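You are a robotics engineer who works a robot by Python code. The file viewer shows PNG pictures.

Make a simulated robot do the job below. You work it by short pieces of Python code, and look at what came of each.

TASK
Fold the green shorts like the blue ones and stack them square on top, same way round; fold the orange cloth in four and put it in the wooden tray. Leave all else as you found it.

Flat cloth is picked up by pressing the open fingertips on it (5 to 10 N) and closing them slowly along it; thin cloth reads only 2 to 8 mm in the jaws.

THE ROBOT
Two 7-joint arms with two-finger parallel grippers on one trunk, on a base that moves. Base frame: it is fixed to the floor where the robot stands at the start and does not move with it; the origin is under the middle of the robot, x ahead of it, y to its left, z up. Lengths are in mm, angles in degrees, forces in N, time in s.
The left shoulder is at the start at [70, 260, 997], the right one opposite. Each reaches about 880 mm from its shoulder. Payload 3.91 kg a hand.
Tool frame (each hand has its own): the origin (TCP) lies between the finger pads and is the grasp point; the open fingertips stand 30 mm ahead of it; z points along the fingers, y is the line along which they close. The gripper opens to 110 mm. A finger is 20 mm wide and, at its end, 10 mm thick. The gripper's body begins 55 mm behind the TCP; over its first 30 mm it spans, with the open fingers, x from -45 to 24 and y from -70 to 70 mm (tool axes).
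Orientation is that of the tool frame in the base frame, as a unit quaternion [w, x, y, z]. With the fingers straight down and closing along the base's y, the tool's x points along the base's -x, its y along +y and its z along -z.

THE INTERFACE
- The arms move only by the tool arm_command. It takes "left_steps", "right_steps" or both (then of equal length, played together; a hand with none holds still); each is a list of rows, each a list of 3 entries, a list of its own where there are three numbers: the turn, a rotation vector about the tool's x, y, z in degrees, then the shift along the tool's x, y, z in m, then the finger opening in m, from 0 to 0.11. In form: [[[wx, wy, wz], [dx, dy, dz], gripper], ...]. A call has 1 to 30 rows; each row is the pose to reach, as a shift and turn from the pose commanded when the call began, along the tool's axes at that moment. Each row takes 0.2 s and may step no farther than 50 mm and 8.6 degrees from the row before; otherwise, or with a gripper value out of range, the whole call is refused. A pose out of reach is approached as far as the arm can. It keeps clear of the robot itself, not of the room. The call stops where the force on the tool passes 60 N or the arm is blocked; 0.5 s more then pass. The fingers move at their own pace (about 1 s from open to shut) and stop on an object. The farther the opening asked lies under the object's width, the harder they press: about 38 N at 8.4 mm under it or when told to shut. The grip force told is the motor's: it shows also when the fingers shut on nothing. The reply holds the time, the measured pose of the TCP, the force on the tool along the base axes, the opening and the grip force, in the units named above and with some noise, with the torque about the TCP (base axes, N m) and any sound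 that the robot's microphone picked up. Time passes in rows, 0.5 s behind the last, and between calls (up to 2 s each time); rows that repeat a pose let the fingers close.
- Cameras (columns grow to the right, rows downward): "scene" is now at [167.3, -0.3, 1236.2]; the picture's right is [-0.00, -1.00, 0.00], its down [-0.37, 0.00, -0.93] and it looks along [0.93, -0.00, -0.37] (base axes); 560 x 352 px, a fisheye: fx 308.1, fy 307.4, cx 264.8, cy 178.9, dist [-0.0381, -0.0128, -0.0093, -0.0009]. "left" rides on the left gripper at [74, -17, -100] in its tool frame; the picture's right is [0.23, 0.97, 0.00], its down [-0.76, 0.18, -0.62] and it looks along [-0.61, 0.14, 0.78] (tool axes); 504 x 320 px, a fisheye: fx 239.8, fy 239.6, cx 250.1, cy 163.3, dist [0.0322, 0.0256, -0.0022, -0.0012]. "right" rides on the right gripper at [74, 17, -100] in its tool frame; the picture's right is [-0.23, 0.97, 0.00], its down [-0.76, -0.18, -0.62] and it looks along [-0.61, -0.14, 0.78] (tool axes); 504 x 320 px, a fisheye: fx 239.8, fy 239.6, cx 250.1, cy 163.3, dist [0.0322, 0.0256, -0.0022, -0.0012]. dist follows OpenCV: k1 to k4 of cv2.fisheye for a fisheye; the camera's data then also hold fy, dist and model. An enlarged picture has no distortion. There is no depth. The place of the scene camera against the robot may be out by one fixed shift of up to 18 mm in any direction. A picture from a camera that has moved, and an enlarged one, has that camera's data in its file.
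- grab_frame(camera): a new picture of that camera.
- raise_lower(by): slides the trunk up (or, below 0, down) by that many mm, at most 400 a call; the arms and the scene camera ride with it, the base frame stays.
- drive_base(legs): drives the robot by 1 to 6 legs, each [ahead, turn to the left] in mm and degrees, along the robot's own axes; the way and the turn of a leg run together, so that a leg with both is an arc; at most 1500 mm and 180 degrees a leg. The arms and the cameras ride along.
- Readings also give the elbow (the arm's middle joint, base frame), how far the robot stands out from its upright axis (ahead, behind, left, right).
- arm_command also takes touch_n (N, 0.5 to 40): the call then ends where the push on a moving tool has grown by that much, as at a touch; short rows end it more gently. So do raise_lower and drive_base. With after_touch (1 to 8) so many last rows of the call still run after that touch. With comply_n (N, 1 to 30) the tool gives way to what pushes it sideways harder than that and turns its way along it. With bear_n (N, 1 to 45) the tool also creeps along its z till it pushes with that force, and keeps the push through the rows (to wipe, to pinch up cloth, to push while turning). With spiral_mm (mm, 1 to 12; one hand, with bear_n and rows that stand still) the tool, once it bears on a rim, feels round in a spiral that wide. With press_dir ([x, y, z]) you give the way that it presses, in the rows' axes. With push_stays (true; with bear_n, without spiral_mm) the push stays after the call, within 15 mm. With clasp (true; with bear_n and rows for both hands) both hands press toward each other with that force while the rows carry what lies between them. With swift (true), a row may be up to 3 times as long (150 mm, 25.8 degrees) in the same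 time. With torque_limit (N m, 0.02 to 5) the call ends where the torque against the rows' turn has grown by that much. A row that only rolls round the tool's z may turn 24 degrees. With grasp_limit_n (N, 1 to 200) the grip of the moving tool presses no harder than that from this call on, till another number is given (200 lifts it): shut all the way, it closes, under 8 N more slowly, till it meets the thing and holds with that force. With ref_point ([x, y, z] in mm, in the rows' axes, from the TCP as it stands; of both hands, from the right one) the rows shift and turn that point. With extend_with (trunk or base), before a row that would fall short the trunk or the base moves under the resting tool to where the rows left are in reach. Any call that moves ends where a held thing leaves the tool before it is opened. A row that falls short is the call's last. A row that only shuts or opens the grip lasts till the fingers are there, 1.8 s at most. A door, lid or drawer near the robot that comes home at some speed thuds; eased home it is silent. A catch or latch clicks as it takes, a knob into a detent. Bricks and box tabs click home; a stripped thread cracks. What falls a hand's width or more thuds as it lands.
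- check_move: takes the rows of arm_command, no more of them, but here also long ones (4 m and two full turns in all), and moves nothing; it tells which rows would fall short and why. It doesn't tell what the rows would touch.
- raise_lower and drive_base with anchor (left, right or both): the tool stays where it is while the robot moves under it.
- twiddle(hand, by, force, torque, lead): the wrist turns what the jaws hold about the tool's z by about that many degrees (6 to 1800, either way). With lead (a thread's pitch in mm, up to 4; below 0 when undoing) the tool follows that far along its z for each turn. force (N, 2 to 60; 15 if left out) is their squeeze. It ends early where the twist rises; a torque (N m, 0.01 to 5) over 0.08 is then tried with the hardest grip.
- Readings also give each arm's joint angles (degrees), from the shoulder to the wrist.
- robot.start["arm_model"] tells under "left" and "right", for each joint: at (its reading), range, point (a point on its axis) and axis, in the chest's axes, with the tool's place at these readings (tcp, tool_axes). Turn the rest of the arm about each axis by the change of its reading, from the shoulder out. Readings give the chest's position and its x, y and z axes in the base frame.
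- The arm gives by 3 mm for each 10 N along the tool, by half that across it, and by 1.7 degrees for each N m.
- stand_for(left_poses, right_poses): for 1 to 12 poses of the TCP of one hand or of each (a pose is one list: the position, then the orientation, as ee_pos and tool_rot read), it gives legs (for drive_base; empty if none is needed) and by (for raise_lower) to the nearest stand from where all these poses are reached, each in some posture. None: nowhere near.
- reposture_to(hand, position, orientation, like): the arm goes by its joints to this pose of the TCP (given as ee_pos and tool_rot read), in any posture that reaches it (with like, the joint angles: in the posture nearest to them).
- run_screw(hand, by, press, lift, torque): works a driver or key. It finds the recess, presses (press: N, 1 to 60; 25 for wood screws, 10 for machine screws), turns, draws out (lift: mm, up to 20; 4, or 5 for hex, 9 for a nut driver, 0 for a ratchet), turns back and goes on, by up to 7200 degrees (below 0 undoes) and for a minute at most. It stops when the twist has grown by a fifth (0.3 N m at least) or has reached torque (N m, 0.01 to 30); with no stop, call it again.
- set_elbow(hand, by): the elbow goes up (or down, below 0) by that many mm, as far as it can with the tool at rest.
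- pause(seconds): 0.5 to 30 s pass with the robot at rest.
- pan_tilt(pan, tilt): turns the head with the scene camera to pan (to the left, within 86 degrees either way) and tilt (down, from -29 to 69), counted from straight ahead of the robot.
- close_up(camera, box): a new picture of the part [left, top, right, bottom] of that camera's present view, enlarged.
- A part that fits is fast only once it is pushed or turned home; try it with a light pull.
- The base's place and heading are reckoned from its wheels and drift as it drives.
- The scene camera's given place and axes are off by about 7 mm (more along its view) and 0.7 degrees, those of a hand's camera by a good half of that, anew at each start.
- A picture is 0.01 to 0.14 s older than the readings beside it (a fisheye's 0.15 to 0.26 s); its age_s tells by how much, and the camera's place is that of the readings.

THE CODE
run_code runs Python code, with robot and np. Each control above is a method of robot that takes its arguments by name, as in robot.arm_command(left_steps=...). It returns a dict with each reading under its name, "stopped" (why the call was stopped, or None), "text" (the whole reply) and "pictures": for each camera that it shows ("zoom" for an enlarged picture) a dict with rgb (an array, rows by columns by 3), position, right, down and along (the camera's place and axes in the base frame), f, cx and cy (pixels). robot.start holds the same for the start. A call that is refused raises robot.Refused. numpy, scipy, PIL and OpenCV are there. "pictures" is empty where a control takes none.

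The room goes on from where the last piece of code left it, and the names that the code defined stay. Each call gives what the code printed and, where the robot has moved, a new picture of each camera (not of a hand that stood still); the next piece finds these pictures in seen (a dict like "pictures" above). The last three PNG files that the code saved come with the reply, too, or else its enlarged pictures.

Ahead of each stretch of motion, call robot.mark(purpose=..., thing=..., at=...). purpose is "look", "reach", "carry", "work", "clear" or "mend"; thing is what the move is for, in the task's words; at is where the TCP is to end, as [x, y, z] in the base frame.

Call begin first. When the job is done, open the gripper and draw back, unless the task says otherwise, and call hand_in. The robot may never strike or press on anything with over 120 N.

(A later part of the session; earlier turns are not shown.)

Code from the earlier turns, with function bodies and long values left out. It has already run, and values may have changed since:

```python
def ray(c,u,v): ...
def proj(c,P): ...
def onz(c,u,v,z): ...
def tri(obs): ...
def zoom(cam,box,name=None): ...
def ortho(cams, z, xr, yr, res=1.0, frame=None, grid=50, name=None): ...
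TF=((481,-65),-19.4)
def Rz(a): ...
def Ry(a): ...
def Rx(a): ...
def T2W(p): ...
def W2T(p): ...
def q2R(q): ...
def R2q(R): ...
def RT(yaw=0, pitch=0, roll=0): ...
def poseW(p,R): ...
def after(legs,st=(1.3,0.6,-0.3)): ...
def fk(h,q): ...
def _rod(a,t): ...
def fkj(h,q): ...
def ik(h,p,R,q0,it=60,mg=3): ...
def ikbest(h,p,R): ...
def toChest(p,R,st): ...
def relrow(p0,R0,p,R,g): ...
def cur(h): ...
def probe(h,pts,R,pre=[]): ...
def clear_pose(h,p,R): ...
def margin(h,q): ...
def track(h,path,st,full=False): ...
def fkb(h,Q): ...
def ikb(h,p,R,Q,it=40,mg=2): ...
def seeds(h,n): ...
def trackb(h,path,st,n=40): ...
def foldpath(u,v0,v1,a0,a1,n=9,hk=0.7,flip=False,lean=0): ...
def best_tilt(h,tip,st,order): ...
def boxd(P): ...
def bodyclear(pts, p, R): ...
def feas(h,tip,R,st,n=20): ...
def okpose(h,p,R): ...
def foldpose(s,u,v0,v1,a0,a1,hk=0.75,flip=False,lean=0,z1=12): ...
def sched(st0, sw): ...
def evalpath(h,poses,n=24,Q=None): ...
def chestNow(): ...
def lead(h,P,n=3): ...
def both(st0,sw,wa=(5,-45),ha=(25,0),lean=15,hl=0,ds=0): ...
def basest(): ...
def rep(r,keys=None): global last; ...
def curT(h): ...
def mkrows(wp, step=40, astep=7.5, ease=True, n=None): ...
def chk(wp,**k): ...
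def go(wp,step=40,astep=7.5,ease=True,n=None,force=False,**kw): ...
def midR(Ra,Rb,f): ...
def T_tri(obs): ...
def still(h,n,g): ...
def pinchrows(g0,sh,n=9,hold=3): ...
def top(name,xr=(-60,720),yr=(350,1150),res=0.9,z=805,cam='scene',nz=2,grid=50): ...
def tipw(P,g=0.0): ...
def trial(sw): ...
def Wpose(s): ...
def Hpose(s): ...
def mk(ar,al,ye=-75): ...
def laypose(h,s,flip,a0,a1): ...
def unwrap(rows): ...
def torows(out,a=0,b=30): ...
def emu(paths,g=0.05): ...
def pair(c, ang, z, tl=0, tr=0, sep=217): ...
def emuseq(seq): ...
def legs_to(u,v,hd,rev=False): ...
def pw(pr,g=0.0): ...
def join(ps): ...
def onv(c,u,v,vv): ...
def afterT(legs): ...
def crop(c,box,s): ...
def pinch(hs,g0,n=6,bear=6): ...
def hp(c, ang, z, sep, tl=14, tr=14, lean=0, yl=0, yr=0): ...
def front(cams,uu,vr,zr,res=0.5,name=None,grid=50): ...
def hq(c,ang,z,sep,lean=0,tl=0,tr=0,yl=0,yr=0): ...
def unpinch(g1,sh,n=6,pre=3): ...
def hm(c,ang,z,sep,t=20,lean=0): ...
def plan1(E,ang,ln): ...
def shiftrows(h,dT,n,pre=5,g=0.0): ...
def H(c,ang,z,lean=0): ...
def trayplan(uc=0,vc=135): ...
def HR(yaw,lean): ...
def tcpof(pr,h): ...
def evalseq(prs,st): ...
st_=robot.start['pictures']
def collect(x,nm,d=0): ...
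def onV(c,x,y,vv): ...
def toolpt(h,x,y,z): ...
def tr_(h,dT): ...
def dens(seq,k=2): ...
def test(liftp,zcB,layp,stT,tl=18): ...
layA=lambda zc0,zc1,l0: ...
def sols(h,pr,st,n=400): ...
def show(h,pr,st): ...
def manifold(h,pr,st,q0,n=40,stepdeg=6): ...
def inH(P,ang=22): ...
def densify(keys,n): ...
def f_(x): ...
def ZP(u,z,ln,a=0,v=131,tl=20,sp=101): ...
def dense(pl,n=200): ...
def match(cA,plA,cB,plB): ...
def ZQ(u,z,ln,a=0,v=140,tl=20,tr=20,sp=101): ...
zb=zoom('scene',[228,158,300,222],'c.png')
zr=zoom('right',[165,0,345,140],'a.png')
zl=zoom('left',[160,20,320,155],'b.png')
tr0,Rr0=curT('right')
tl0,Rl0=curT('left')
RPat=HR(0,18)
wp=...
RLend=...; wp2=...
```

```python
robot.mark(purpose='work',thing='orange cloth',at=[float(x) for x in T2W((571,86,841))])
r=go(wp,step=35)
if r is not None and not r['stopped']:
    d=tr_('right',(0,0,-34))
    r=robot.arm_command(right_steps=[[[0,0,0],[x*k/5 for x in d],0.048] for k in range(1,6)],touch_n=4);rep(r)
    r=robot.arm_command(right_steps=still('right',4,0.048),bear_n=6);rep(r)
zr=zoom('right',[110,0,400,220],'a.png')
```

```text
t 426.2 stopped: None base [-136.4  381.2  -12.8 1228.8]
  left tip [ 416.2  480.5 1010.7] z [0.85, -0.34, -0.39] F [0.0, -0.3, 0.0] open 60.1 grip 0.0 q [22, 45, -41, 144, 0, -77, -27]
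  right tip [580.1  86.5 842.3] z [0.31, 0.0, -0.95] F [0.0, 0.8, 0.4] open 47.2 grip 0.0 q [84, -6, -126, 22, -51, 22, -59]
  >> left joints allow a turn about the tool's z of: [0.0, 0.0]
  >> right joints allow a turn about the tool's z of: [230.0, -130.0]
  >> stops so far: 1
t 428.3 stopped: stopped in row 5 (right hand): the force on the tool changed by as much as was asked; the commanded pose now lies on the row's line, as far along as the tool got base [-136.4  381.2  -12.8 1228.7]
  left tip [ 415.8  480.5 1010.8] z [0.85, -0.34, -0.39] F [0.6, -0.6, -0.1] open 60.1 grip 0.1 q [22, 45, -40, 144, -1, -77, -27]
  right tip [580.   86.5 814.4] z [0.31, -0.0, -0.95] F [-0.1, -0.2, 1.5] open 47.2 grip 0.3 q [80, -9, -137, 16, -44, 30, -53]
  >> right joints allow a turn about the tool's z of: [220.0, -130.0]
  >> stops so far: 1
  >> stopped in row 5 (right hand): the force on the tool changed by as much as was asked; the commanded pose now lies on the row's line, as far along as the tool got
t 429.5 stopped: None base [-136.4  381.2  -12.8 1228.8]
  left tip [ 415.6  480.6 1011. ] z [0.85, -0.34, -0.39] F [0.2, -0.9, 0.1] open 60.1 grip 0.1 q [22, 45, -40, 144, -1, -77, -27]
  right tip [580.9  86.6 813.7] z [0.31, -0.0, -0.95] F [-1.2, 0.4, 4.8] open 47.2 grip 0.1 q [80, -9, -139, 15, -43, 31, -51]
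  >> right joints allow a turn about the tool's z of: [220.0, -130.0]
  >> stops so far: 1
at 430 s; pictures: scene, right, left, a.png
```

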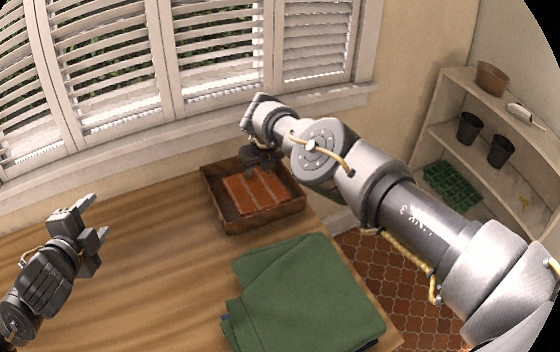

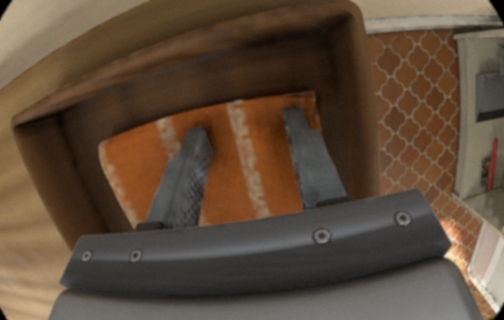

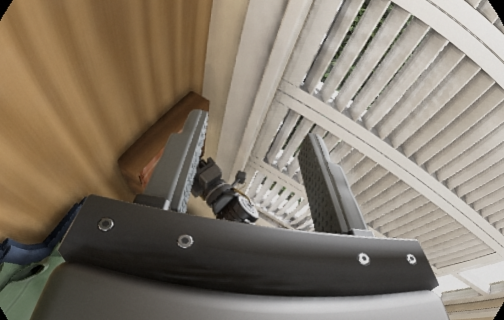

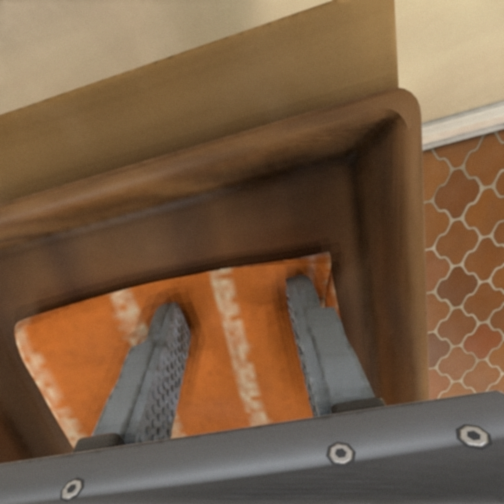

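```python
robot.mark(purpose='clear',thing='orange cloth',at=[float(x) for x in T2W((440,20,1045))])
r=go({'right':[((572,86,865),RPat,0.05),((535,70,950),HR(5,24),0.06),((455,25,1020),HR(15,32),0.07)]},step=32)
zb=zoom('scene',[195,142,315,240],'c.png')
zr=zoom('right',[130,20,370,215],'a.png')
```

```text
t 432.2 stopped: None base [-136.4  381.2  -12.8 1229. ]
  left tip [ 416.2  480.5 1010.7] z [0.85, -0.34, -0.39] F [0.0, -0.7, -0.3] open 60.1 grip 0.1 q [22, 45, -40, 144, -1, -77, -26]
  right tip [ 456.    25.4 1017.8] z [0.5, 0.14, -0.85] F [-0.1, 0.1, 0.0] open 70.2 grip 0.1 q [109, 37, -113, 99, -50, -5, -55]
  >> right joints allow a turn about the tool's z of: [240.0, -120.0]
  >> stops so far: 1
at 432 s; pictures: scene, right, c.png, a.png
```

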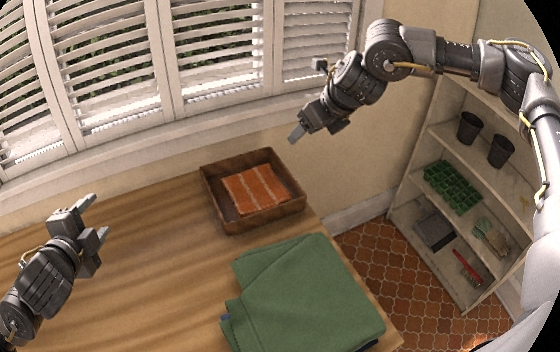

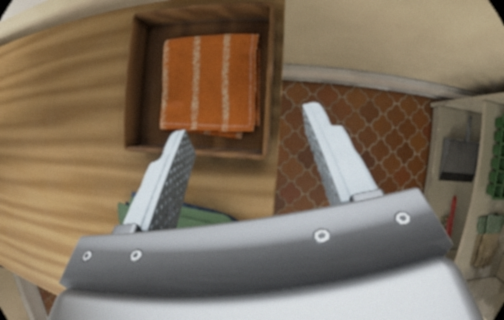

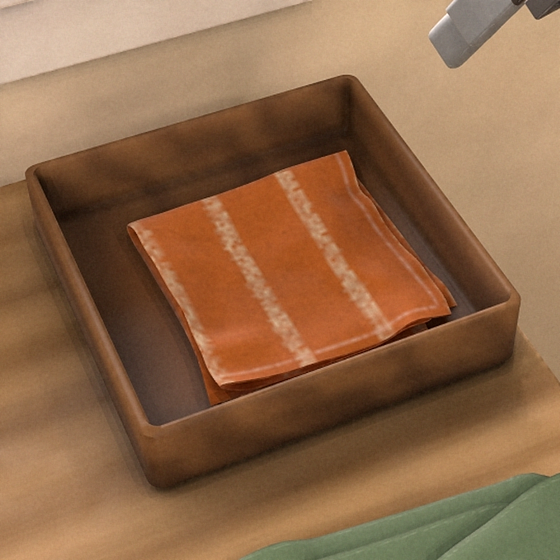

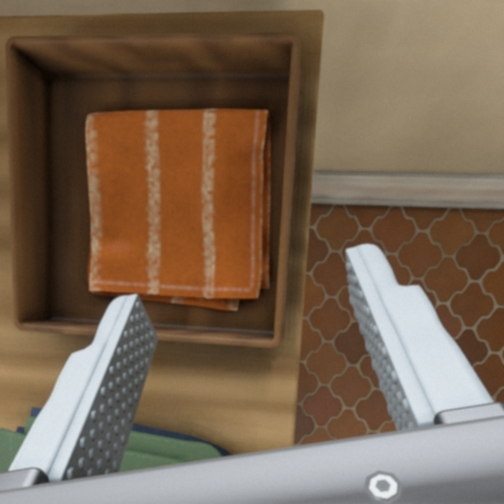

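```python
print('fold open',T_tri([(zr,268,110),(zb,346,150)]),'fold crease',T_tri([(zr,88,115),(zb,128,226)]),'s3',T_tri([(zr,209,109),(zb,283,171)]))
top('a.png',xr=(-20,700),yr=(-40,480),res=0.8,z=850,nz=2)
zs_=zoom('scene',[205,222,400,352],'b.png')
ortho([st_['scene']],800,(-20,700),(-40,1100),1.2,frame=TF,grid=50,name='c.png');
```

```text
fold open (array([591.3,  43.2, 837.8]), array([1.6, 1.6])) fold crease (array([587.4, 188. , 833.9]), array([0.5, 0.5])) s3 (array([590.1,  87.4, 838.8]), array([2.3, 2.3]))
at 432 s; pictures: a.png, b.png, c.png
```

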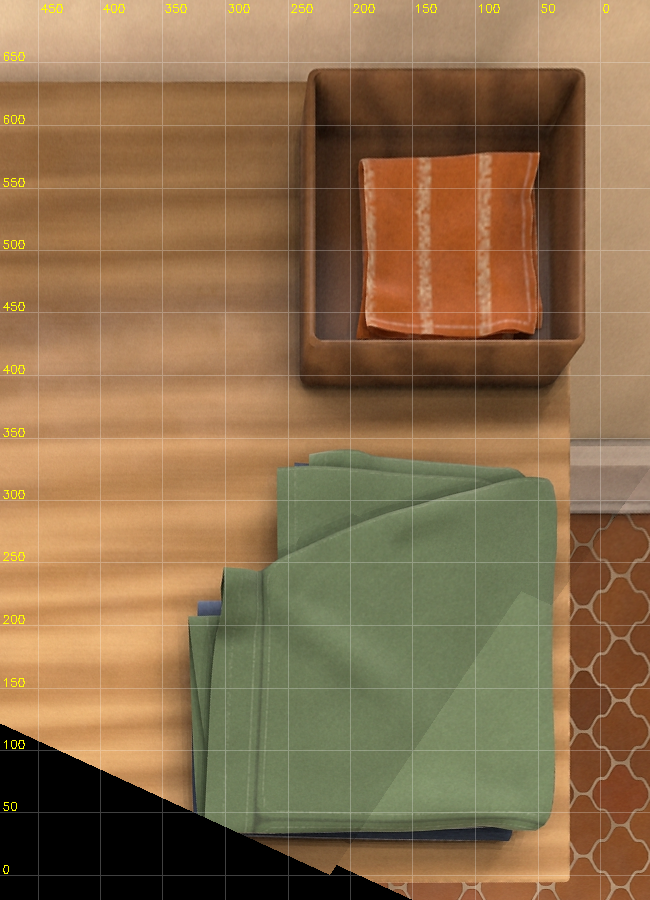

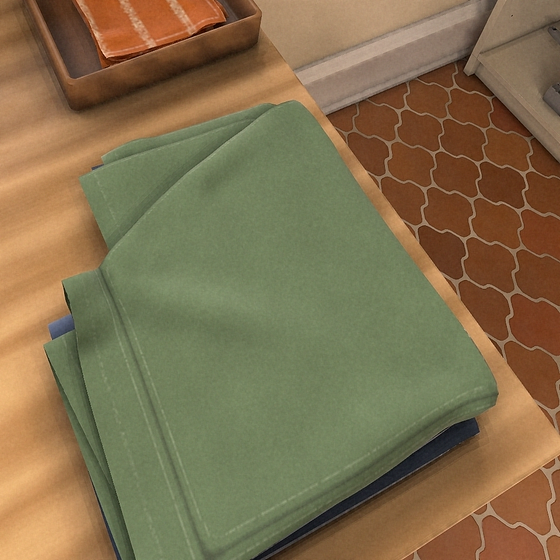

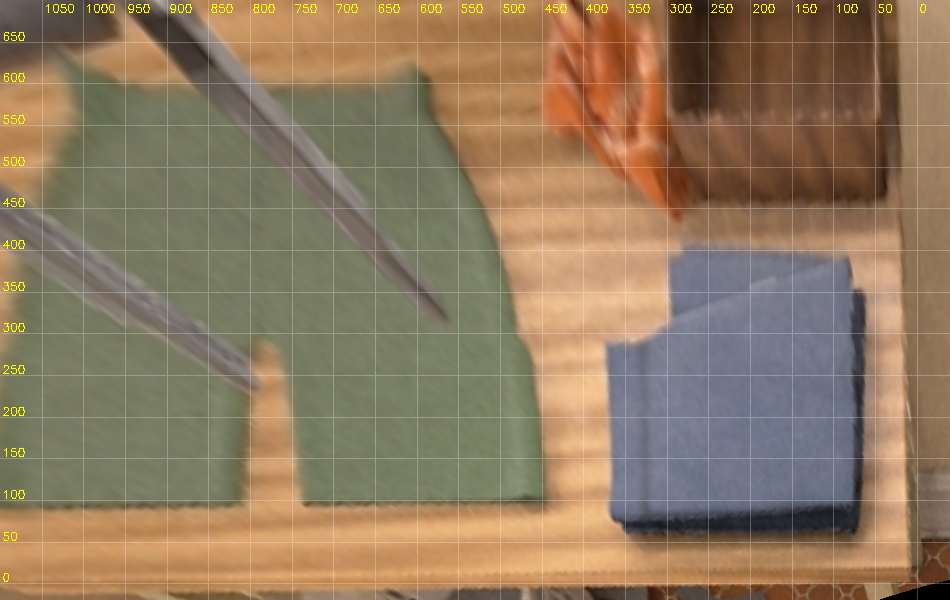

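Request:
hand_in()

```text
Handed in.
```

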